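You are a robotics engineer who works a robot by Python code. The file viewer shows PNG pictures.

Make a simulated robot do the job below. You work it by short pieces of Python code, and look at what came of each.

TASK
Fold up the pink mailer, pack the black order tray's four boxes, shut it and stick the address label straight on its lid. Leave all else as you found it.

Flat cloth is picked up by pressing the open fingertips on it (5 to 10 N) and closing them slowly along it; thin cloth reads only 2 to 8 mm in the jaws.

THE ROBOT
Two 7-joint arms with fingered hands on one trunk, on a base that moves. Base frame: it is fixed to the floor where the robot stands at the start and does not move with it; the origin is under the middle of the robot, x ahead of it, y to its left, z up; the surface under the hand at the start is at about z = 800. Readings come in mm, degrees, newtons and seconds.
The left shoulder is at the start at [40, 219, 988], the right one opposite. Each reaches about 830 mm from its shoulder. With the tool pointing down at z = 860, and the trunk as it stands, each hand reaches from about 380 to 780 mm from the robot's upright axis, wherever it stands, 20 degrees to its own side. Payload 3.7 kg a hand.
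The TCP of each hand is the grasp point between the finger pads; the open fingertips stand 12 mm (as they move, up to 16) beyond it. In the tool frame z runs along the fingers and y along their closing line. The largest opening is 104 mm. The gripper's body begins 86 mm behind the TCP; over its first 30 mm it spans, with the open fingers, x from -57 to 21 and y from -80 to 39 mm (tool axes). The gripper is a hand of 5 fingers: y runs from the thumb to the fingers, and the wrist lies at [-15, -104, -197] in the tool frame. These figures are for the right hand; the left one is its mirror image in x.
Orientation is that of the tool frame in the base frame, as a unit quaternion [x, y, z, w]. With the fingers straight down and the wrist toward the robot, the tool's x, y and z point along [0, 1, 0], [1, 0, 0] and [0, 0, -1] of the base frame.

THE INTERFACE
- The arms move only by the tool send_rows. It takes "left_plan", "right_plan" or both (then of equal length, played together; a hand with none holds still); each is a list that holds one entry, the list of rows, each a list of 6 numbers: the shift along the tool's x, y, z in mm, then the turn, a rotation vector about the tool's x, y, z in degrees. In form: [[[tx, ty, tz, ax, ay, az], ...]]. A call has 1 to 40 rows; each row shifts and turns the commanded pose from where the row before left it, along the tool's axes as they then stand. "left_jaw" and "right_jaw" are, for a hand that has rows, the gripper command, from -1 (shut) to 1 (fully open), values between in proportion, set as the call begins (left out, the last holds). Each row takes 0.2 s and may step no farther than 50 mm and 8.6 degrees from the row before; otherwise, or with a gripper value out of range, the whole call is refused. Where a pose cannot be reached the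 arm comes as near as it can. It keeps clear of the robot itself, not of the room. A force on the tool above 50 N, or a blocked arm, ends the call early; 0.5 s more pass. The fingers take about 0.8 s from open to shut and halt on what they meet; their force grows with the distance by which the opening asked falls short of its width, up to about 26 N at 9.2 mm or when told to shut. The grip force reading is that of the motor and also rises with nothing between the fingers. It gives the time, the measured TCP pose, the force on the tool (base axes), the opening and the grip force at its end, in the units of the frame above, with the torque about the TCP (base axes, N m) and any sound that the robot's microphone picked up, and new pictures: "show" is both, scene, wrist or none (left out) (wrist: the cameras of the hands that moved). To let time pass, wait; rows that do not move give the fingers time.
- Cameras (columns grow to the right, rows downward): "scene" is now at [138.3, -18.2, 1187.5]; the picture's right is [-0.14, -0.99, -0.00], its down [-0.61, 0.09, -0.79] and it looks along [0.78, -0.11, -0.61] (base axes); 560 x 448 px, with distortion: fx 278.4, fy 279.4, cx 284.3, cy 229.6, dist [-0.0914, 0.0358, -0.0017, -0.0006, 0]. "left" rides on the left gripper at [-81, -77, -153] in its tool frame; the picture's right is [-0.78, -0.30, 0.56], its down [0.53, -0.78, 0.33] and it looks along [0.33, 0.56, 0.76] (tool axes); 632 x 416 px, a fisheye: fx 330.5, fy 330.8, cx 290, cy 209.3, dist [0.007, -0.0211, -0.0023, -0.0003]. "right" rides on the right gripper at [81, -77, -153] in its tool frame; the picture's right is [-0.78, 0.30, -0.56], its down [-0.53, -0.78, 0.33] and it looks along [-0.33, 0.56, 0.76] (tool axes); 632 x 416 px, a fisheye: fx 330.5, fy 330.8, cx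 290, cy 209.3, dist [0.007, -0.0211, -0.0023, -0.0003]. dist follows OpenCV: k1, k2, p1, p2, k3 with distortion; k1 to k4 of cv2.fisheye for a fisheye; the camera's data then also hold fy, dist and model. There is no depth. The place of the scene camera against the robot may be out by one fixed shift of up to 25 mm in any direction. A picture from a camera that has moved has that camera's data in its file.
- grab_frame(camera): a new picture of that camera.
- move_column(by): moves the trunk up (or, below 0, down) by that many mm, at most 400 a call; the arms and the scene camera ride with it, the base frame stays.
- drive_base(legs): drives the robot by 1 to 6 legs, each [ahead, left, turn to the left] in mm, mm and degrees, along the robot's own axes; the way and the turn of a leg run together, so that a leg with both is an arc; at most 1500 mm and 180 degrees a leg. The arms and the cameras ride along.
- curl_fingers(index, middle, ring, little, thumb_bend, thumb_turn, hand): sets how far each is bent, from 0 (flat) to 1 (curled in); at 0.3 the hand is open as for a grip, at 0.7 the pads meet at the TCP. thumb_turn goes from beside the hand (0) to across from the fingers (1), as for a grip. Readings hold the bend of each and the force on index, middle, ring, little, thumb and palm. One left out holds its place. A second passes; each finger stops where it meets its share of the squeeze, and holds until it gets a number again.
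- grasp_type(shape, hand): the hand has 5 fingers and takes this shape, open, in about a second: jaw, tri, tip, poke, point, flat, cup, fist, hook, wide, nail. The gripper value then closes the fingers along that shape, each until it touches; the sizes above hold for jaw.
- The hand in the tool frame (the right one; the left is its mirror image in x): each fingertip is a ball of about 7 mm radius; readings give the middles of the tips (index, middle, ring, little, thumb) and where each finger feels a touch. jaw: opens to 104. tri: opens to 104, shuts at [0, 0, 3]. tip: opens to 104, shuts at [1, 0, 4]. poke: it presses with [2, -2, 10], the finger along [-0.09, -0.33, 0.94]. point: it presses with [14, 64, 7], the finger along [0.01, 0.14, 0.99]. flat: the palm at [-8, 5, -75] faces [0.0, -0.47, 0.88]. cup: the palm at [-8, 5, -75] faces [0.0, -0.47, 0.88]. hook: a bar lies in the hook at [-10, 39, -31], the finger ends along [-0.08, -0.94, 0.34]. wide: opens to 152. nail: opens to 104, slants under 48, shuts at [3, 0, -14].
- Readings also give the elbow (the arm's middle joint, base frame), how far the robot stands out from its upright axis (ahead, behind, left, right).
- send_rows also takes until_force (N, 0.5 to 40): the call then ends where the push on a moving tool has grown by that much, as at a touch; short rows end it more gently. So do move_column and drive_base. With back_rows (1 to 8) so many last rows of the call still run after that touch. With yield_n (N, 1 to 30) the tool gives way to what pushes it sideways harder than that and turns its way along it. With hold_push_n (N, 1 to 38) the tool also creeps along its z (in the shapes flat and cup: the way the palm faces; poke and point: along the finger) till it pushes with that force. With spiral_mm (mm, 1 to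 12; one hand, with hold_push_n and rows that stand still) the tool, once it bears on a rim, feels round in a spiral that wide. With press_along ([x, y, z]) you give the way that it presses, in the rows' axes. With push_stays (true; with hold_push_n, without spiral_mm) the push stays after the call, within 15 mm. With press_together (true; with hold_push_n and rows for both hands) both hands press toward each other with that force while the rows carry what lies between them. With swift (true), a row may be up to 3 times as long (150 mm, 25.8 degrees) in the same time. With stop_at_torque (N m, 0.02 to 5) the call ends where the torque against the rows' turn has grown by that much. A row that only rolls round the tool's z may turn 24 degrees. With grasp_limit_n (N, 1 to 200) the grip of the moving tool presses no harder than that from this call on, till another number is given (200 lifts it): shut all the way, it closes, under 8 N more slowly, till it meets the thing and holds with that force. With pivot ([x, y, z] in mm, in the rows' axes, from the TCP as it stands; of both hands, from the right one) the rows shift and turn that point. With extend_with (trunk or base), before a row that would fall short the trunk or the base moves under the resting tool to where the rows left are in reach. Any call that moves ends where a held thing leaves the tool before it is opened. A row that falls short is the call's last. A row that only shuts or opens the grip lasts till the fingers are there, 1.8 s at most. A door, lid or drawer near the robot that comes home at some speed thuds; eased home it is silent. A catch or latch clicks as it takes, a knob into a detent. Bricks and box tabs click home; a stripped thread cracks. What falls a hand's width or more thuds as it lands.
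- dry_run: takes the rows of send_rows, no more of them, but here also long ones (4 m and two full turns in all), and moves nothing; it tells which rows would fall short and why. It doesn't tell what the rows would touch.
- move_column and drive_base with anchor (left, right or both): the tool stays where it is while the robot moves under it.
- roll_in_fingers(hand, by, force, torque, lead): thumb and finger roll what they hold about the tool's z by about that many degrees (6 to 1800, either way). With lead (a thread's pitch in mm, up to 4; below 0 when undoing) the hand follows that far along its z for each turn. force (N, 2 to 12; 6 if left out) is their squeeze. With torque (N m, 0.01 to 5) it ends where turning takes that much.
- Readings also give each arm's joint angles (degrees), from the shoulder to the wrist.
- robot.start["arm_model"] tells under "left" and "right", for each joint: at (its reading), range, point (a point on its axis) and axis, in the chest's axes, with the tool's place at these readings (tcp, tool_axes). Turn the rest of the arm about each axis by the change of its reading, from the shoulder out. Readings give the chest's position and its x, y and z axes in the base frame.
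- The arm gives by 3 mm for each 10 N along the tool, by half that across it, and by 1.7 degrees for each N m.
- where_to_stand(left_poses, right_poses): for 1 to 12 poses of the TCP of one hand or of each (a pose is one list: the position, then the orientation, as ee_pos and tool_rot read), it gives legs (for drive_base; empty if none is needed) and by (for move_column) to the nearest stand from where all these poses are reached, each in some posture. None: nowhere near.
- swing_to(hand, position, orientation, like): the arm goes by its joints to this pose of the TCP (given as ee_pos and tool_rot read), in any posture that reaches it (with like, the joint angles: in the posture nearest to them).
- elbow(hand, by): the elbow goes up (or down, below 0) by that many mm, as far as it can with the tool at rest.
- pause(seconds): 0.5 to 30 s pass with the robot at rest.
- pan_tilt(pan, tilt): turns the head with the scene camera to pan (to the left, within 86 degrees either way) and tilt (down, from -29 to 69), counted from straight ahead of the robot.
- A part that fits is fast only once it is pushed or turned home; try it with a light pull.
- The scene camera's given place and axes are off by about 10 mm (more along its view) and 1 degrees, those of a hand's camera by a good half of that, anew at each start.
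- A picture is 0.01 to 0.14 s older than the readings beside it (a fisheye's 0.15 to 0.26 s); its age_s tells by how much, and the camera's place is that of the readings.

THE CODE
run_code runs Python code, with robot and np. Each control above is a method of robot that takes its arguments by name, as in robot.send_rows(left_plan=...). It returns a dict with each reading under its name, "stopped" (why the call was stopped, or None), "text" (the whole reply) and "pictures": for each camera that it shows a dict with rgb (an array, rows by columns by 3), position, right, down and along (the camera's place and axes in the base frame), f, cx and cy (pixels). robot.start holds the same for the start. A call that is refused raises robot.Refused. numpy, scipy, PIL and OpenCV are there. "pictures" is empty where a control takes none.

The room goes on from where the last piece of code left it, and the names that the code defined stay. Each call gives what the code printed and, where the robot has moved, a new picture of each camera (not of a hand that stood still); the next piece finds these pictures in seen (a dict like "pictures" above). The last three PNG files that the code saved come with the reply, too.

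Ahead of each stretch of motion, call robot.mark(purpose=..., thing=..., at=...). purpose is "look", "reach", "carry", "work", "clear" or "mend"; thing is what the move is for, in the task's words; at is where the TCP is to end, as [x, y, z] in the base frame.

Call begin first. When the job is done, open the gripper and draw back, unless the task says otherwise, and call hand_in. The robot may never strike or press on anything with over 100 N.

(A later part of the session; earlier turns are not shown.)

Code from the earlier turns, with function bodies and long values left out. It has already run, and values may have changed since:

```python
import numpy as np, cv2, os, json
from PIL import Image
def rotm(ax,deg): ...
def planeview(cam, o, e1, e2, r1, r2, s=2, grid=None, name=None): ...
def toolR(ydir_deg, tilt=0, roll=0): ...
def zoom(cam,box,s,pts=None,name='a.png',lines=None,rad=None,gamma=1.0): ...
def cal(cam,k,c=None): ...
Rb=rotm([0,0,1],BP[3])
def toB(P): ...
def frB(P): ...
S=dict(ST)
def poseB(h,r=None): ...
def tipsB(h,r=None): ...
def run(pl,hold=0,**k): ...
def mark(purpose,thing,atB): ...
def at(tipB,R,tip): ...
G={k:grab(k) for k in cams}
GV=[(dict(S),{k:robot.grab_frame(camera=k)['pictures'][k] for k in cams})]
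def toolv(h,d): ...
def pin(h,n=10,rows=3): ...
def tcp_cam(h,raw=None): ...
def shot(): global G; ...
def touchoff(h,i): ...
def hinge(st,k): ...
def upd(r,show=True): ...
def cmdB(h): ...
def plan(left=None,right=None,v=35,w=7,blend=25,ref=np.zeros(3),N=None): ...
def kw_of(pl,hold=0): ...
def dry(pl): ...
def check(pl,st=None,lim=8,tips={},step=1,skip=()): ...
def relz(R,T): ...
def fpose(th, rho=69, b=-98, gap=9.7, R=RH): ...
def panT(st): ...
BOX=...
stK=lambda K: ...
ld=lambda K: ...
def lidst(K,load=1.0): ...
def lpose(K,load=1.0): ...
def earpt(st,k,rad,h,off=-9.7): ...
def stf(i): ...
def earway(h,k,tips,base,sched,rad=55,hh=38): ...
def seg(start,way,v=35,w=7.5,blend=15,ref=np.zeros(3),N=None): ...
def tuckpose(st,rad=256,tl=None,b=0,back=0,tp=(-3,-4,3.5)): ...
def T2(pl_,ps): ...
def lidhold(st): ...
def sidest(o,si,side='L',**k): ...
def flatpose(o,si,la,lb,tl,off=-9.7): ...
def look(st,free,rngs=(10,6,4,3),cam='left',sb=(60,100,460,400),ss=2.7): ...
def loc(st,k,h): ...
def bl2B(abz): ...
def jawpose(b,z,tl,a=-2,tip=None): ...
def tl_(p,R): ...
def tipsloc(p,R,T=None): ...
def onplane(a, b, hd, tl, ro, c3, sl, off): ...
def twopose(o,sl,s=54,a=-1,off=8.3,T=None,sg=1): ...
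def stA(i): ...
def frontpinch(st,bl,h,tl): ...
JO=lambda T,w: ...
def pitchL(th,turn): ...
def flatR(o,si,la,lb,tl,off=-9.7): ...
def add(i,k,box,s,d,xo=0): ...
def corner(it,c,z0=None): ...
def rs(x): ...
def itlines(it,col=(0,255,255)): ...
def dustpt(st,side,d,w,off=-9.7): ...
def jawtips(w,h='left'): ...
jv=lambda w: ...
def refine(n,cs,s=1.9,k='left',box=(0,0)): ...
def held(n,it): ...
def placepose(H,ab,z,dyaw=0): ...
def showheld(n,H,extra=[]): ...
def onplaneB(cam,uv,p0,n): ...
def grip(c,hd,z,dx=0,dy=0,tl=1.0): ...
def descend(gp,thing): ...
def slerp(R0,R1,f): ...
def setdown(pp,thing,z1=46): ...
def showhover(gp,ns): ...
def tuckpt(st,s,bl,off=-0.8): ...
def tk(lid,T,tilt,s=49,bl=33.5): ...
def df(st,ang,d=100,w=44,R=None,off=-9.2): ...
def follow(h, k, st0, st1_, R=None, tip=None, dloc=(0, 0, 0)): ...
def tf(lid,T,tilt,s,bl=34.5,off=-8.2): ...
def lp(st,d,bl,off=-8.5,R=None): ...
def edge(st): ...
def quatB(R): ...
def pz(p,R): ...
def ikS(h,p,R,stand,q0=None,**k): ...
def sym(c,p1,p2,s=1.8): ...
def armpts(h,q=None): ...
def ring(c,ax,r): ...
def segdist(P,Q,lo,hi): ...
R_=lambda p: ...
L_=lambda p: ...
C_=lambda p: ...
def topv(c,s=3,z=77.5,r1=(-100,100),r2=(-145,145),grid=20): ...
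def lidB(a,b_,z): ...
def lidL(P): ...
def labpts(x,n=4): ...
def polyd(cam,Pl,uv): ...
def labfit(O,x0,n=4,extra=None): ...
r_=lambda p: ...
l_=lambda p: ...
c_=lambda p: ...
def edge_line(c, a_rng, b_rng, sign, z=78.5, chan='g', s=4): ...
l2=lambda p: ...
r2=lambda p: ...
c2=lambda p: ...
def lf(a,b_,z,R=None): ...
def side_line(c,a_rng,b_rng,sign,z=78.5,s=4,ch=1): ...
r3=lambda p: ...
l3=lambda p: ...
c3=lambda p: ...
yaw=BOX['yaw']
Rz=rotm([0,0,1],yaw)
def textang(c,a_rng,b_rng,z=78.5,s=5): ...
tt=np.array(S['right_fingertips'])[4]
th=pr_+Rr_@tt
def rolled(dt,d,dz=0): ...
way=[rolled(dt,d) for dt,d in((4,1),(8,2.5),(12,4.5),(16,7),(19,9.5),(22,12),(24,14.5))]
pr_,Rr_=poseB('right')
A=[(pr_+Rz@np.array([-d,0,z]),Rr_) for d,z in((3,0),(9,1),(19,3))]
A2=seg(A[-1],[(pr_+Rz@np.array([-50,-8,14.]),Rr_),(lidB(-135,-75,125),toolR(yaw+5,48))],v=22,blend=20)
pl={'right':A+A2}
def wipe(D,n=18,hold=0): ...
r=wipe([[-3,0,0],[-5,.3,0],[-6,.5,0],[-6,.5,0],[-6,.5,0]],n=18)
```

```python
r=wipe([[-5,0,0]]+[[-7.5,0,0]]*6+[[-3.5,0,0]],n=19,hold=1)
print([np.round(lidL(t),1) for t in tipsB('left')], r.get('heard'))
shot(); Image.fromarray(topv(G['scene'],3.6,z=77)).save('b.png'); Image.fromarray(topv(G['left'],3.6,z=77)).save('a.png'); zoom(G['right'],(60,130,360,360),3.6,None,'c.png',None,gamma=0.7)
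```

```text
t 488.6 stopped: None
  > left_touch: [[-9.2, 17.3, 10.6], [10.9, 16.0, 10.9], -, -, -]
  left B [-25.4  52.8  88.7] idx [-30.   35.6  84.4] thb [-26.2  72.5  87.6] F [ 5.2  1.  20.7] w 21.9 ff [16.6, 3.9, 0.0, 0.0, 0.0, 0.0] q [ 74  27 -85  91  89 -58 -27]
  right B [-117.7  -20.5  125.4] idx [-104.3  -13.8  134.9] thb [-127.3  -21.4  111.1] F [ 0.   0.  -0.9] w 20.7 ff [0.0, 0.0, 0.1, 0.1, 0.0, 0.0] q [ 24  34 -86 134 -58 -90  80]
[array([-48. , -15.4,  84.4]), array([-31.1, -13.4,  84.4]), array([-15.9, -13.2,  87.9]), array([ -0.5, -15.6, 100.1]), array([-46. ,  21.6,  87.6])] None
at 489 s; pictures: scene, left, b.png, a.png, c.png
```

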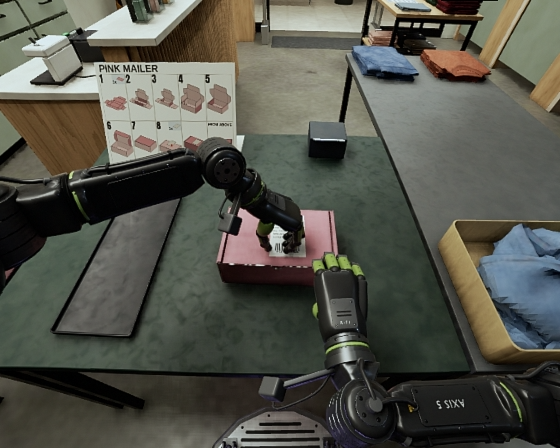

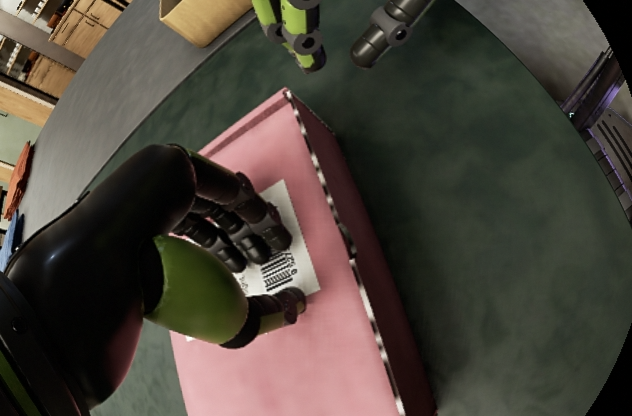

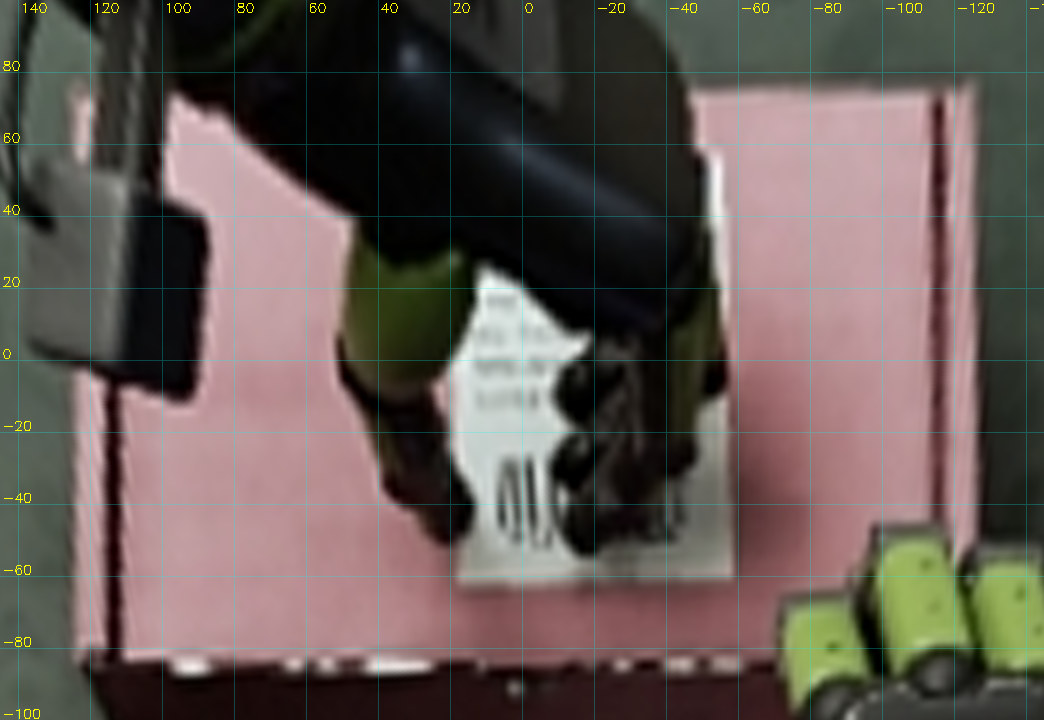

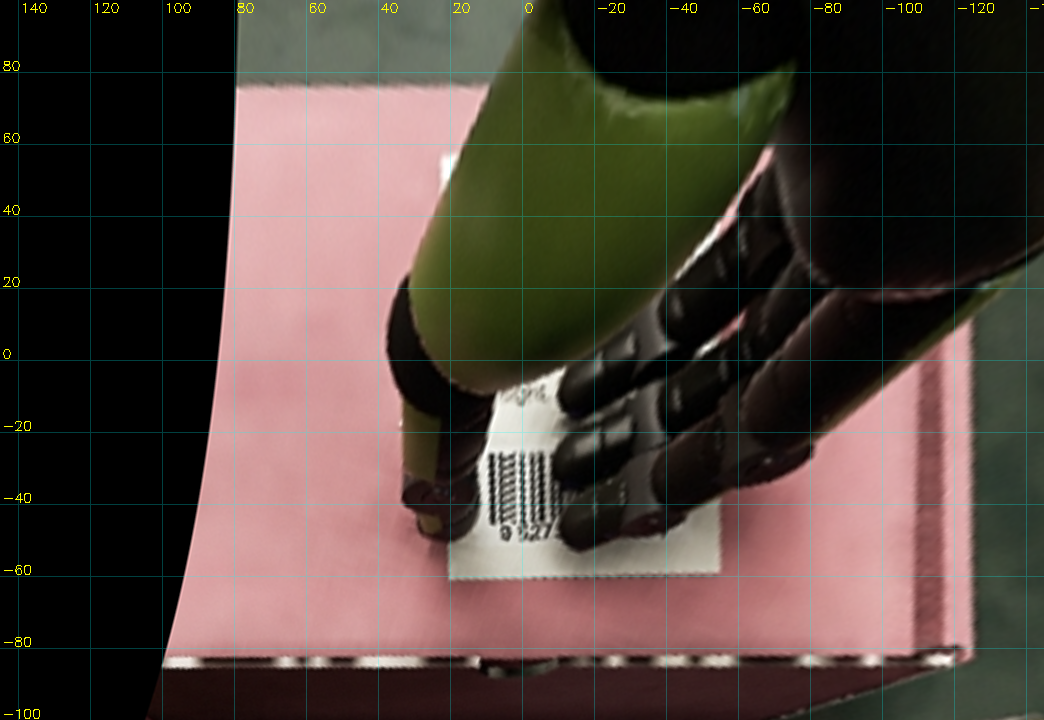

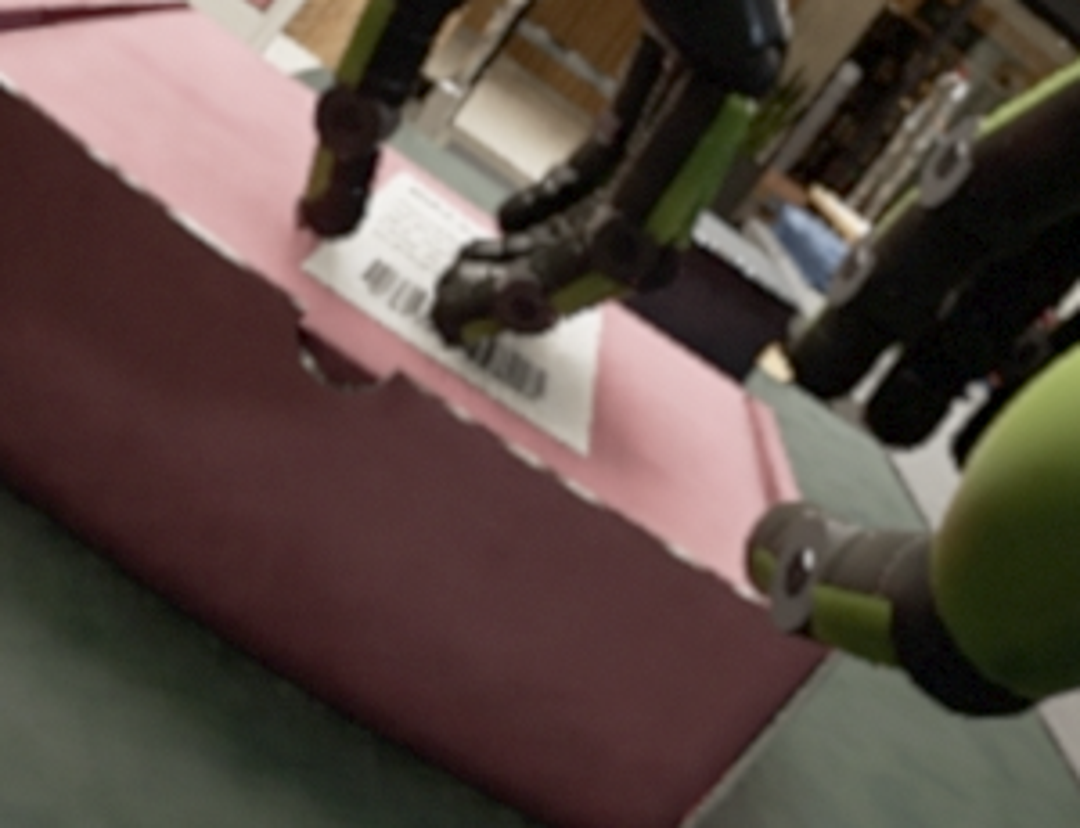

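```python
way=[(np.array([a,b_,0.]),np.eye(3)) for a,b_ in[(-48,-15),(-50,10),(31,11),(31,-46),(-51,-47)]]
P=np.array([w[0] for w in seg(way[0],way[1:],v=9.5,blend=7)]); D=np.diff(np.vstack([way[0][0],P]),axis=0); print(len(D))
mark('work','address label',lidB(-44,-29,89))
r=wipe(D.tolist(),n=13,hold=1)
print([np.round(lidL(t),1) for t in tipsB('left')], r.get('heard'))
shot(); Image.fromarray(topv(G['scene'],3.6,z=77)).save('b.png'); zoom(G['right'],(60,130,360,360),3.6,None,'c.png',None,gamma=0.7)
```

```text
27
t 494.7 stopped: None
  > left_touch: [[-8.6, 17.2, 11.6], [10.8, 14.2, 10.8], -, -, -]
  left B [-31.4  21.4  88.3] idx [-35.6   5.6  82.1] thb [-32.2  41.1  87.3] F [ 3.1 -0.4 12.2] w 21.1 ff [6.3, 5.6, 0.0, 0.0, 0.0, 0.0] q [ 72  22 -84  89  85 -60 -24]
  right B [-117.4  -20.8  125.2] idx [-104.1  -14.   134.7] thb [-127.   -21.6  110.9] F [0.2 0.  0.5] w 20.7 ff [0.0, 0.0, 0.0, 0.1, 0.0, 0.0] q [ 24  34 -86 134 -58 -90  80]
[array([-52.3, -45.6,  82.1]), array([-36.7, -44.5,  83.1]), array([-20.5, -45. ,  87.3]), array([ -5. , -47.6,  99.4]), array([-50.4, -10. ,  87.3])] None
at 495 s; pictures: scene, left, b.png, c.png
```

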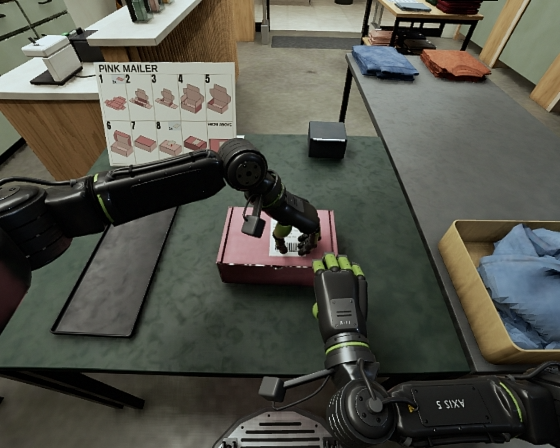

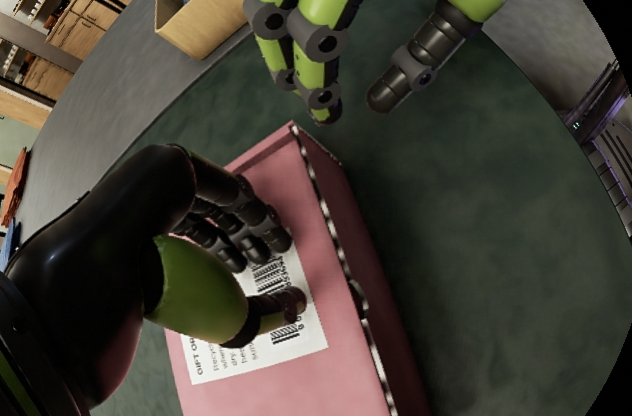

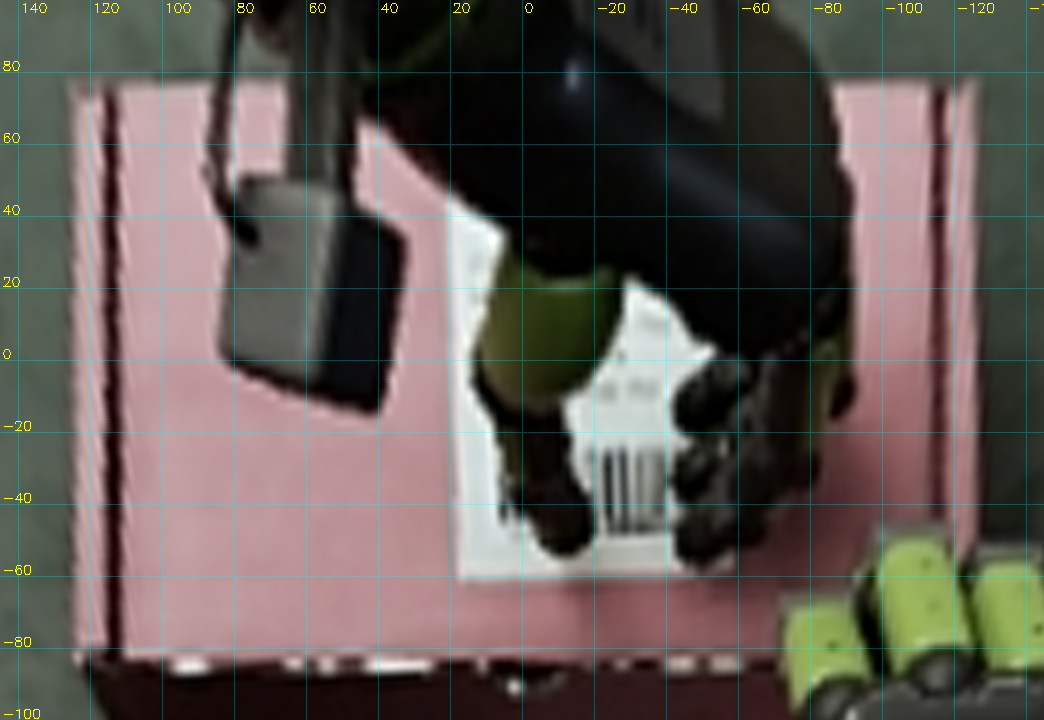

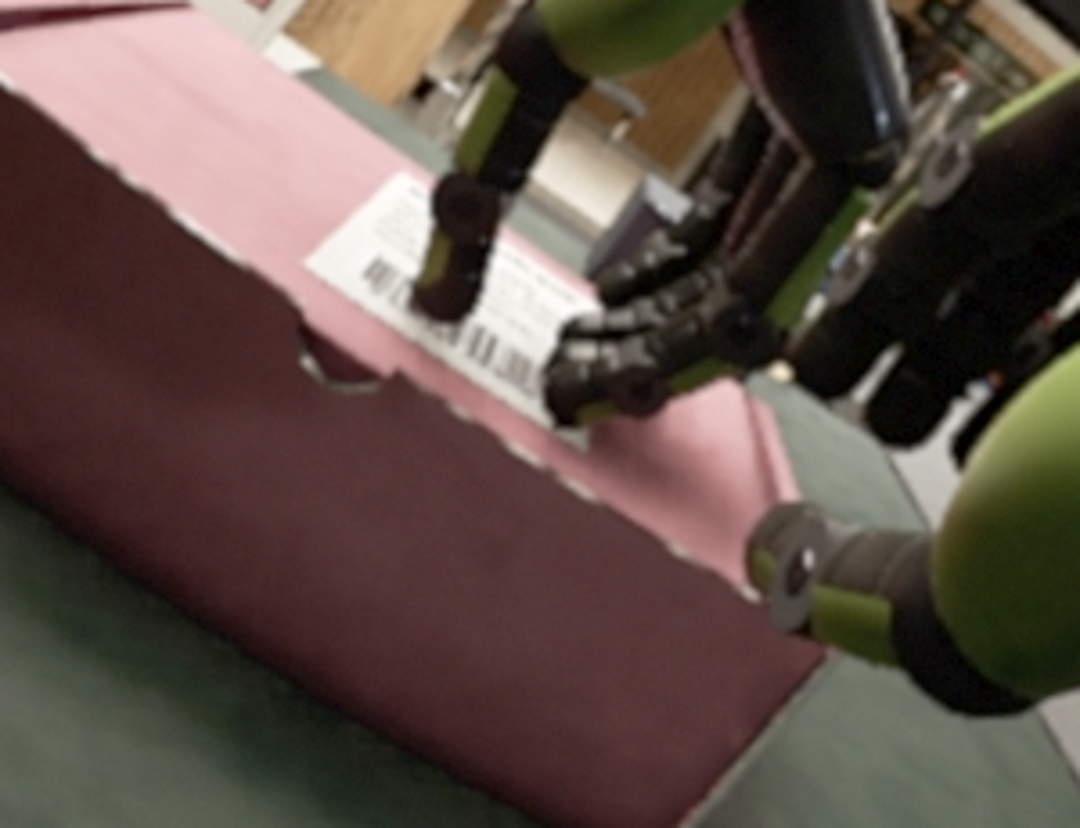

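```python
pl_,Rl_=poseB('left'); pr_,Rr_=poseB('right')
pe=np.array([0,250,205.]); Re=toolR(-58,16)
mark('clear','pink mailer',pe)
r=run({'left':[(pl_+[0,0,4],Rl_),(pl_+[0,3,20],Rl_)]})
pl_,Rl_=poseB('left')
pl=plan(left=[(pl_+[5,50,50],slerp(Rl_,Re,0.2)),(pe,Re)],right=[(pr_+[15,-70,22],Rr_),(np.array([-35,-200,170.]),toolR(8,46))],v=32,w=6,blend=30)
check(pl,BOX,lim=20,tips={'left':jawtips(104),'right':jawtips(104,'right')}); ok=dry(pl)
if ok:
    r=run(pl,left_jaw=1,right_jaw=1)
    r=upd(robot.pause(seconds=2))
    shot(); Image.fromarray(topv(G['scene'],3.6,z=77)).save('a.png'); Image.fromarray(topv(G['left'],3.6,z=77)).save('b.png'); zoom(G['left'],(280,40,580,340),3.4,None,'c.png',None,gamma=0.8)
    print(toB(np.array(S['right_elbow'])),toB(np.array(S['left_elbow'])))
```

```text
t 495.6 stopped: None
  left B [-36.3  26.  101.1] idx [-40.6   7.5  95.3] thb [-37.1  45.6 100.2] F [ 0.4 -0.  -0.6] w 21.2 ff [0.0, 0.0, 0.1, 0.0, 0.0, 0.0] q [ 73  23 -83  91  86 -62 -23]
  right B [-117.4  -20.8  125.4] idx [-104.1  -14.   134.9] thb [-127.   -21.6  111.1] F [ 0.6 -0.2  0.3] w 20.7 ff [0.0, 0.0, 0.1, 0.0, 0.0, 0.0] q [ 24  34 -86 134 -58 -91  80]
near: {'l:lid': (('m2', 18.7), 0), 'l:other': (('i0', 'i2', 22.1), 0), 'r:other': (('i2', 'i0', 22.1), 0)}
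dry: every row is in reach []
t 498.6 stopped: None
  left B [  2.4 247.8 207.3] idx [ 27.7 197.  220.5] thb [-27.1 296.9 188.9] F [-0.2 -0.5 -0.2] w 103.5 ff [0.1, 0.1, 0.0, 0.0, 0.0, 0.0] q [ 65  66 -64 106 104 -47 -29]
  right B [ -37.3 -198.6  170.4] idx [   3.7 -186.8  210.6] thb [ -78.3 -204.1  126.7] F [0.7 0.9 0.7] w 98.1 ff [0.0, 0.0, 0.0, 0.1, 0.1, 0.1] q [ 34  78 -72 136 -38 -53 106]
t 500.6 stopped: None
  > left_mean force: [-0.17, 0.14, -0.17]
  > right_mean force: [0.03, -0.01, 0.34]
  left B [  2.5 247.7 207.2] idx [ 27.8 197.  220.4] thb [-27.  296.9 188.8] F [-0.2 -0.1  0.1] w 103.5 ff [0.0, 0.0, 0.0, 0.0, 0.0, 0.0] q [ 65  66 -64 106 104 -47 -29]
  right B [ -37.2 -198.8  170.2] idx [   3.9 -187.   210.4] thb [ -78.1 -204.3  126.4] F [-0.6  0.7  0.3] w 98.1 ff [0.0, 0.0, 0.0, 0.0, 0.1, 0.1] q [ 34  78 -72 136 -38 -53 106]
[-395.3202296  -479.87611979  325.7303485 ] [-311.60759691  546.64768175  341.4303485 ]
at 501 s; pictures: scene, right, left, a.png, b.png, c.png
```

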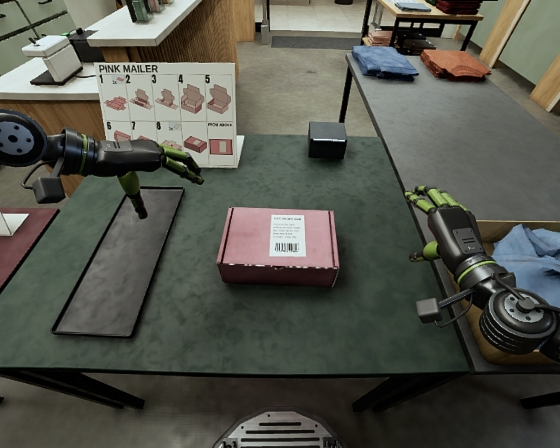

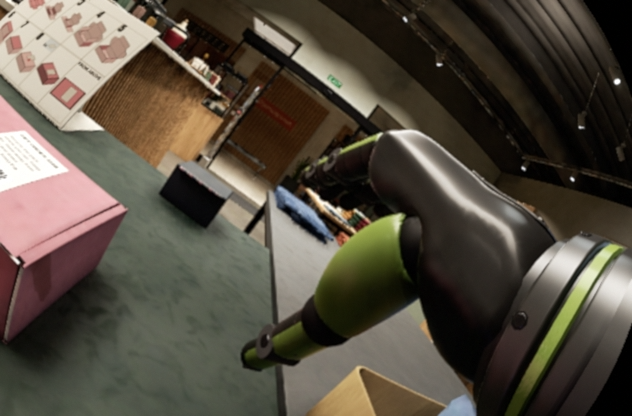

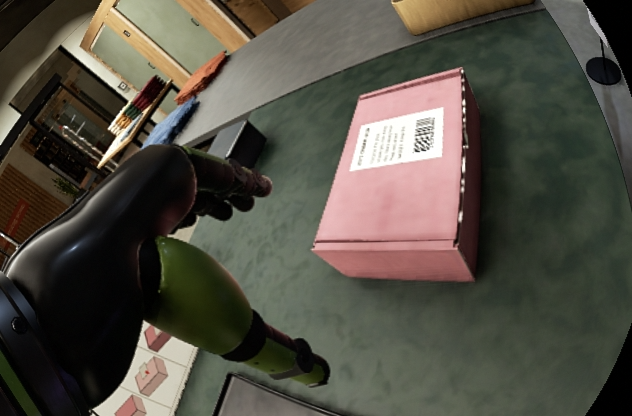

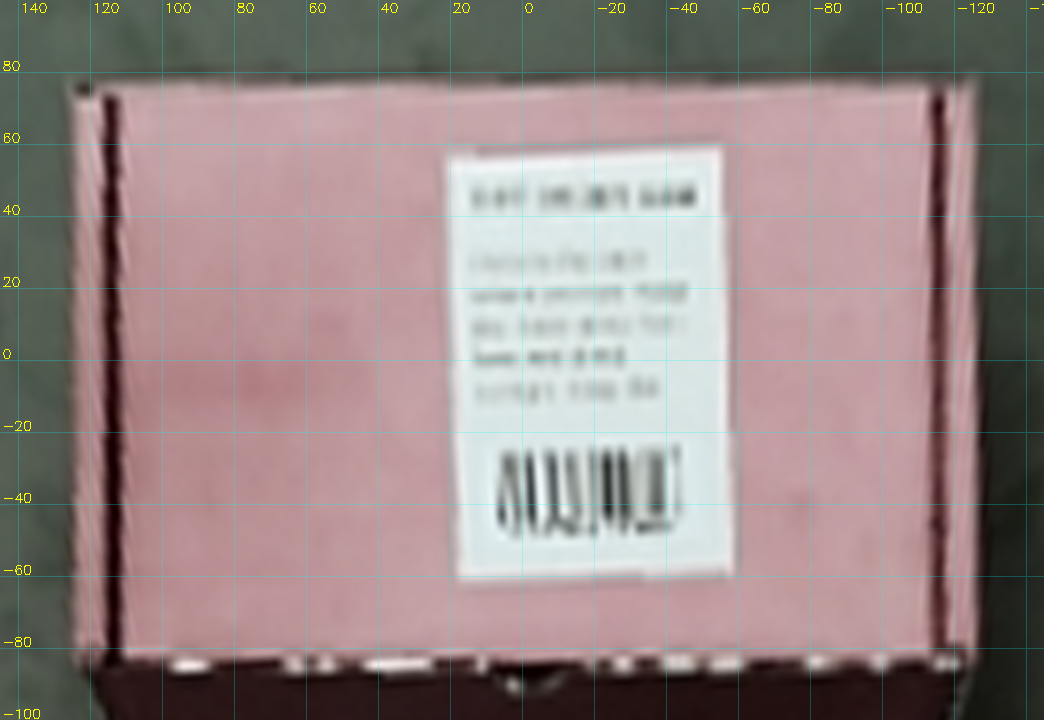

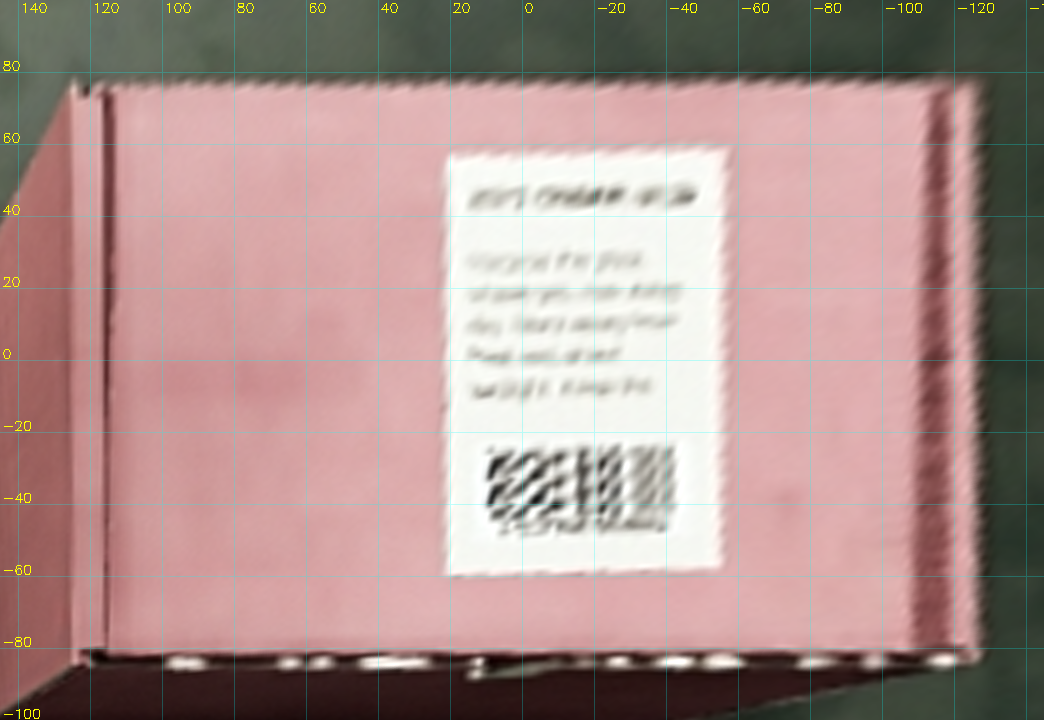

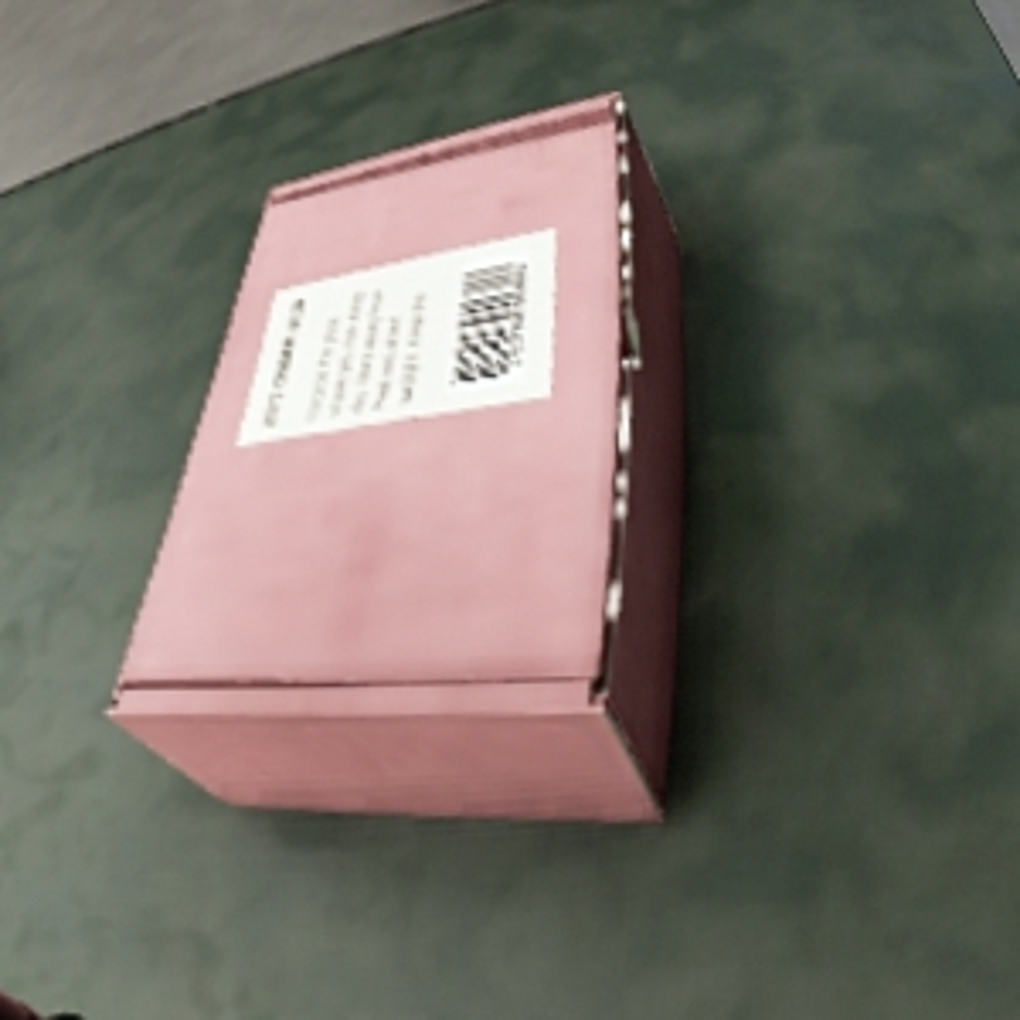

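```python
c=G['scene']
print('label sides',side_line(c,(-55,52),(12,27),1,z=77),side_line(c,(-55,52),(-64,-50),-1,z=77),'ends',edge_line(c,(51,65),(-50,16),1,z=77),edge_line(c,(-67,-53),(-52,14),-1,z=77))
print('lid',edge_line(c,(68,86),(-105,105),1,z=77,chan='r'),side_line(c,(-70,65),(105,116),1,z=77,ch=0),side_line(c,(-70,65),(-117,-105),-1,z=77,ch=0))
def tv(c): return planeview(c,frB([0,0,0]),Rb[:,0],Rb[:,1],(-280,640),(-520,640),s=0.9,grid=100)
Image.fromarray(tv(cal(GV[0][1]['scene'],'scene'))).save('a.png'); Image.fromarray(tv(c)).save('b.png'); print(GV[0][0]['clock'],GV[0][0]['head pan, tilt'])
zoom(G['right'],(0,100,200,360),4,None,'c.png',None,gamma=0.7)
```

```text
label sides (19.4, 1.81) (-57.1, 1.64) ends (57.5, 2.77) (-59.8, 1.67)
lid (76.7, -0.01) (111.8, 0.52) (-113.5, -0.05)
19.3 [0.1, 50.1]
at 501 s; pictures: a.png, b.png, c.png
```

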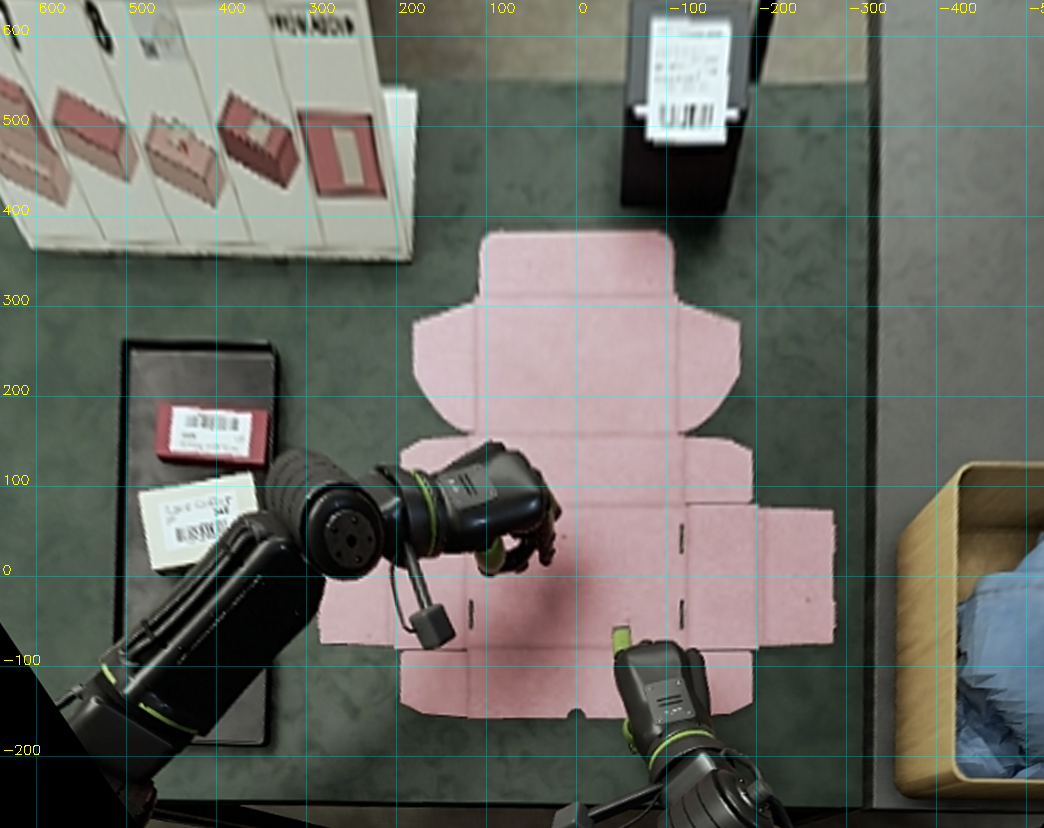

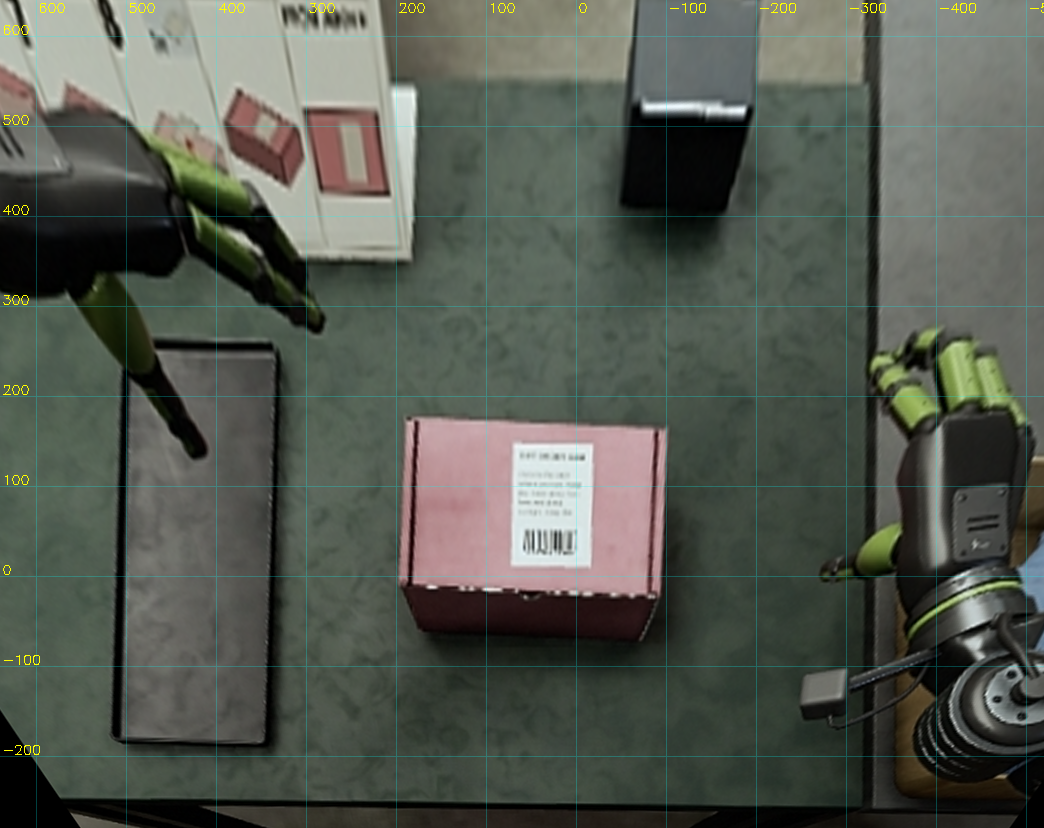

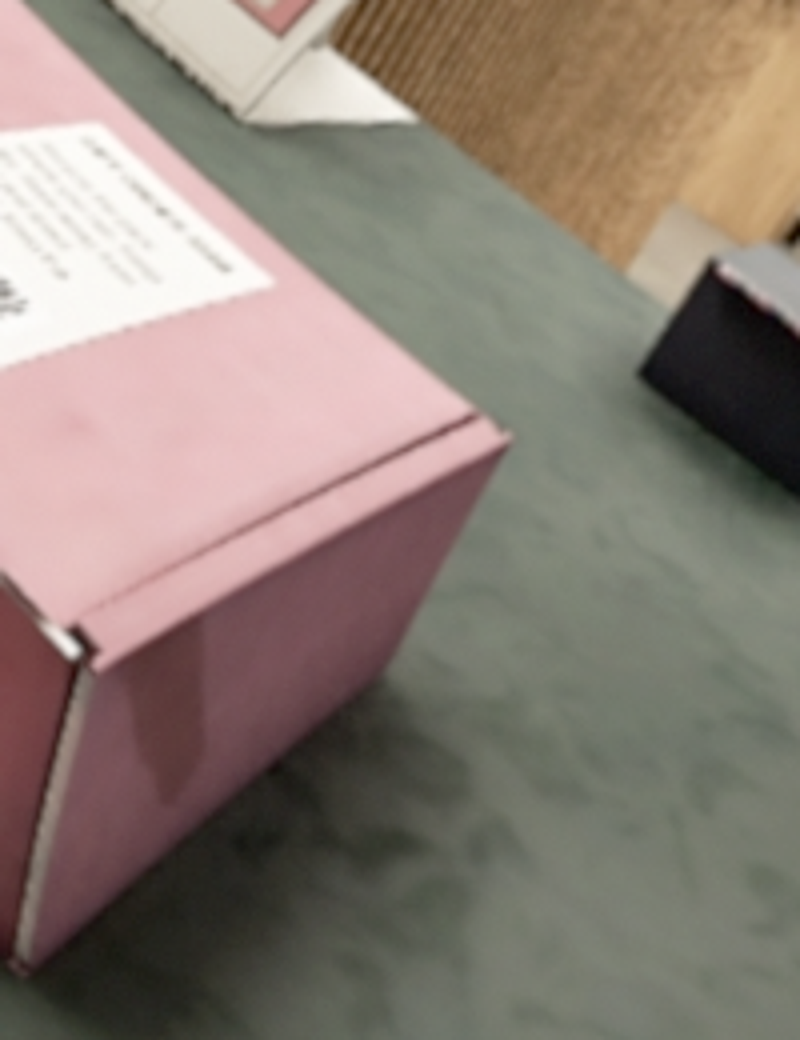

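Request:
hand_in()

```text
Handed in.
```

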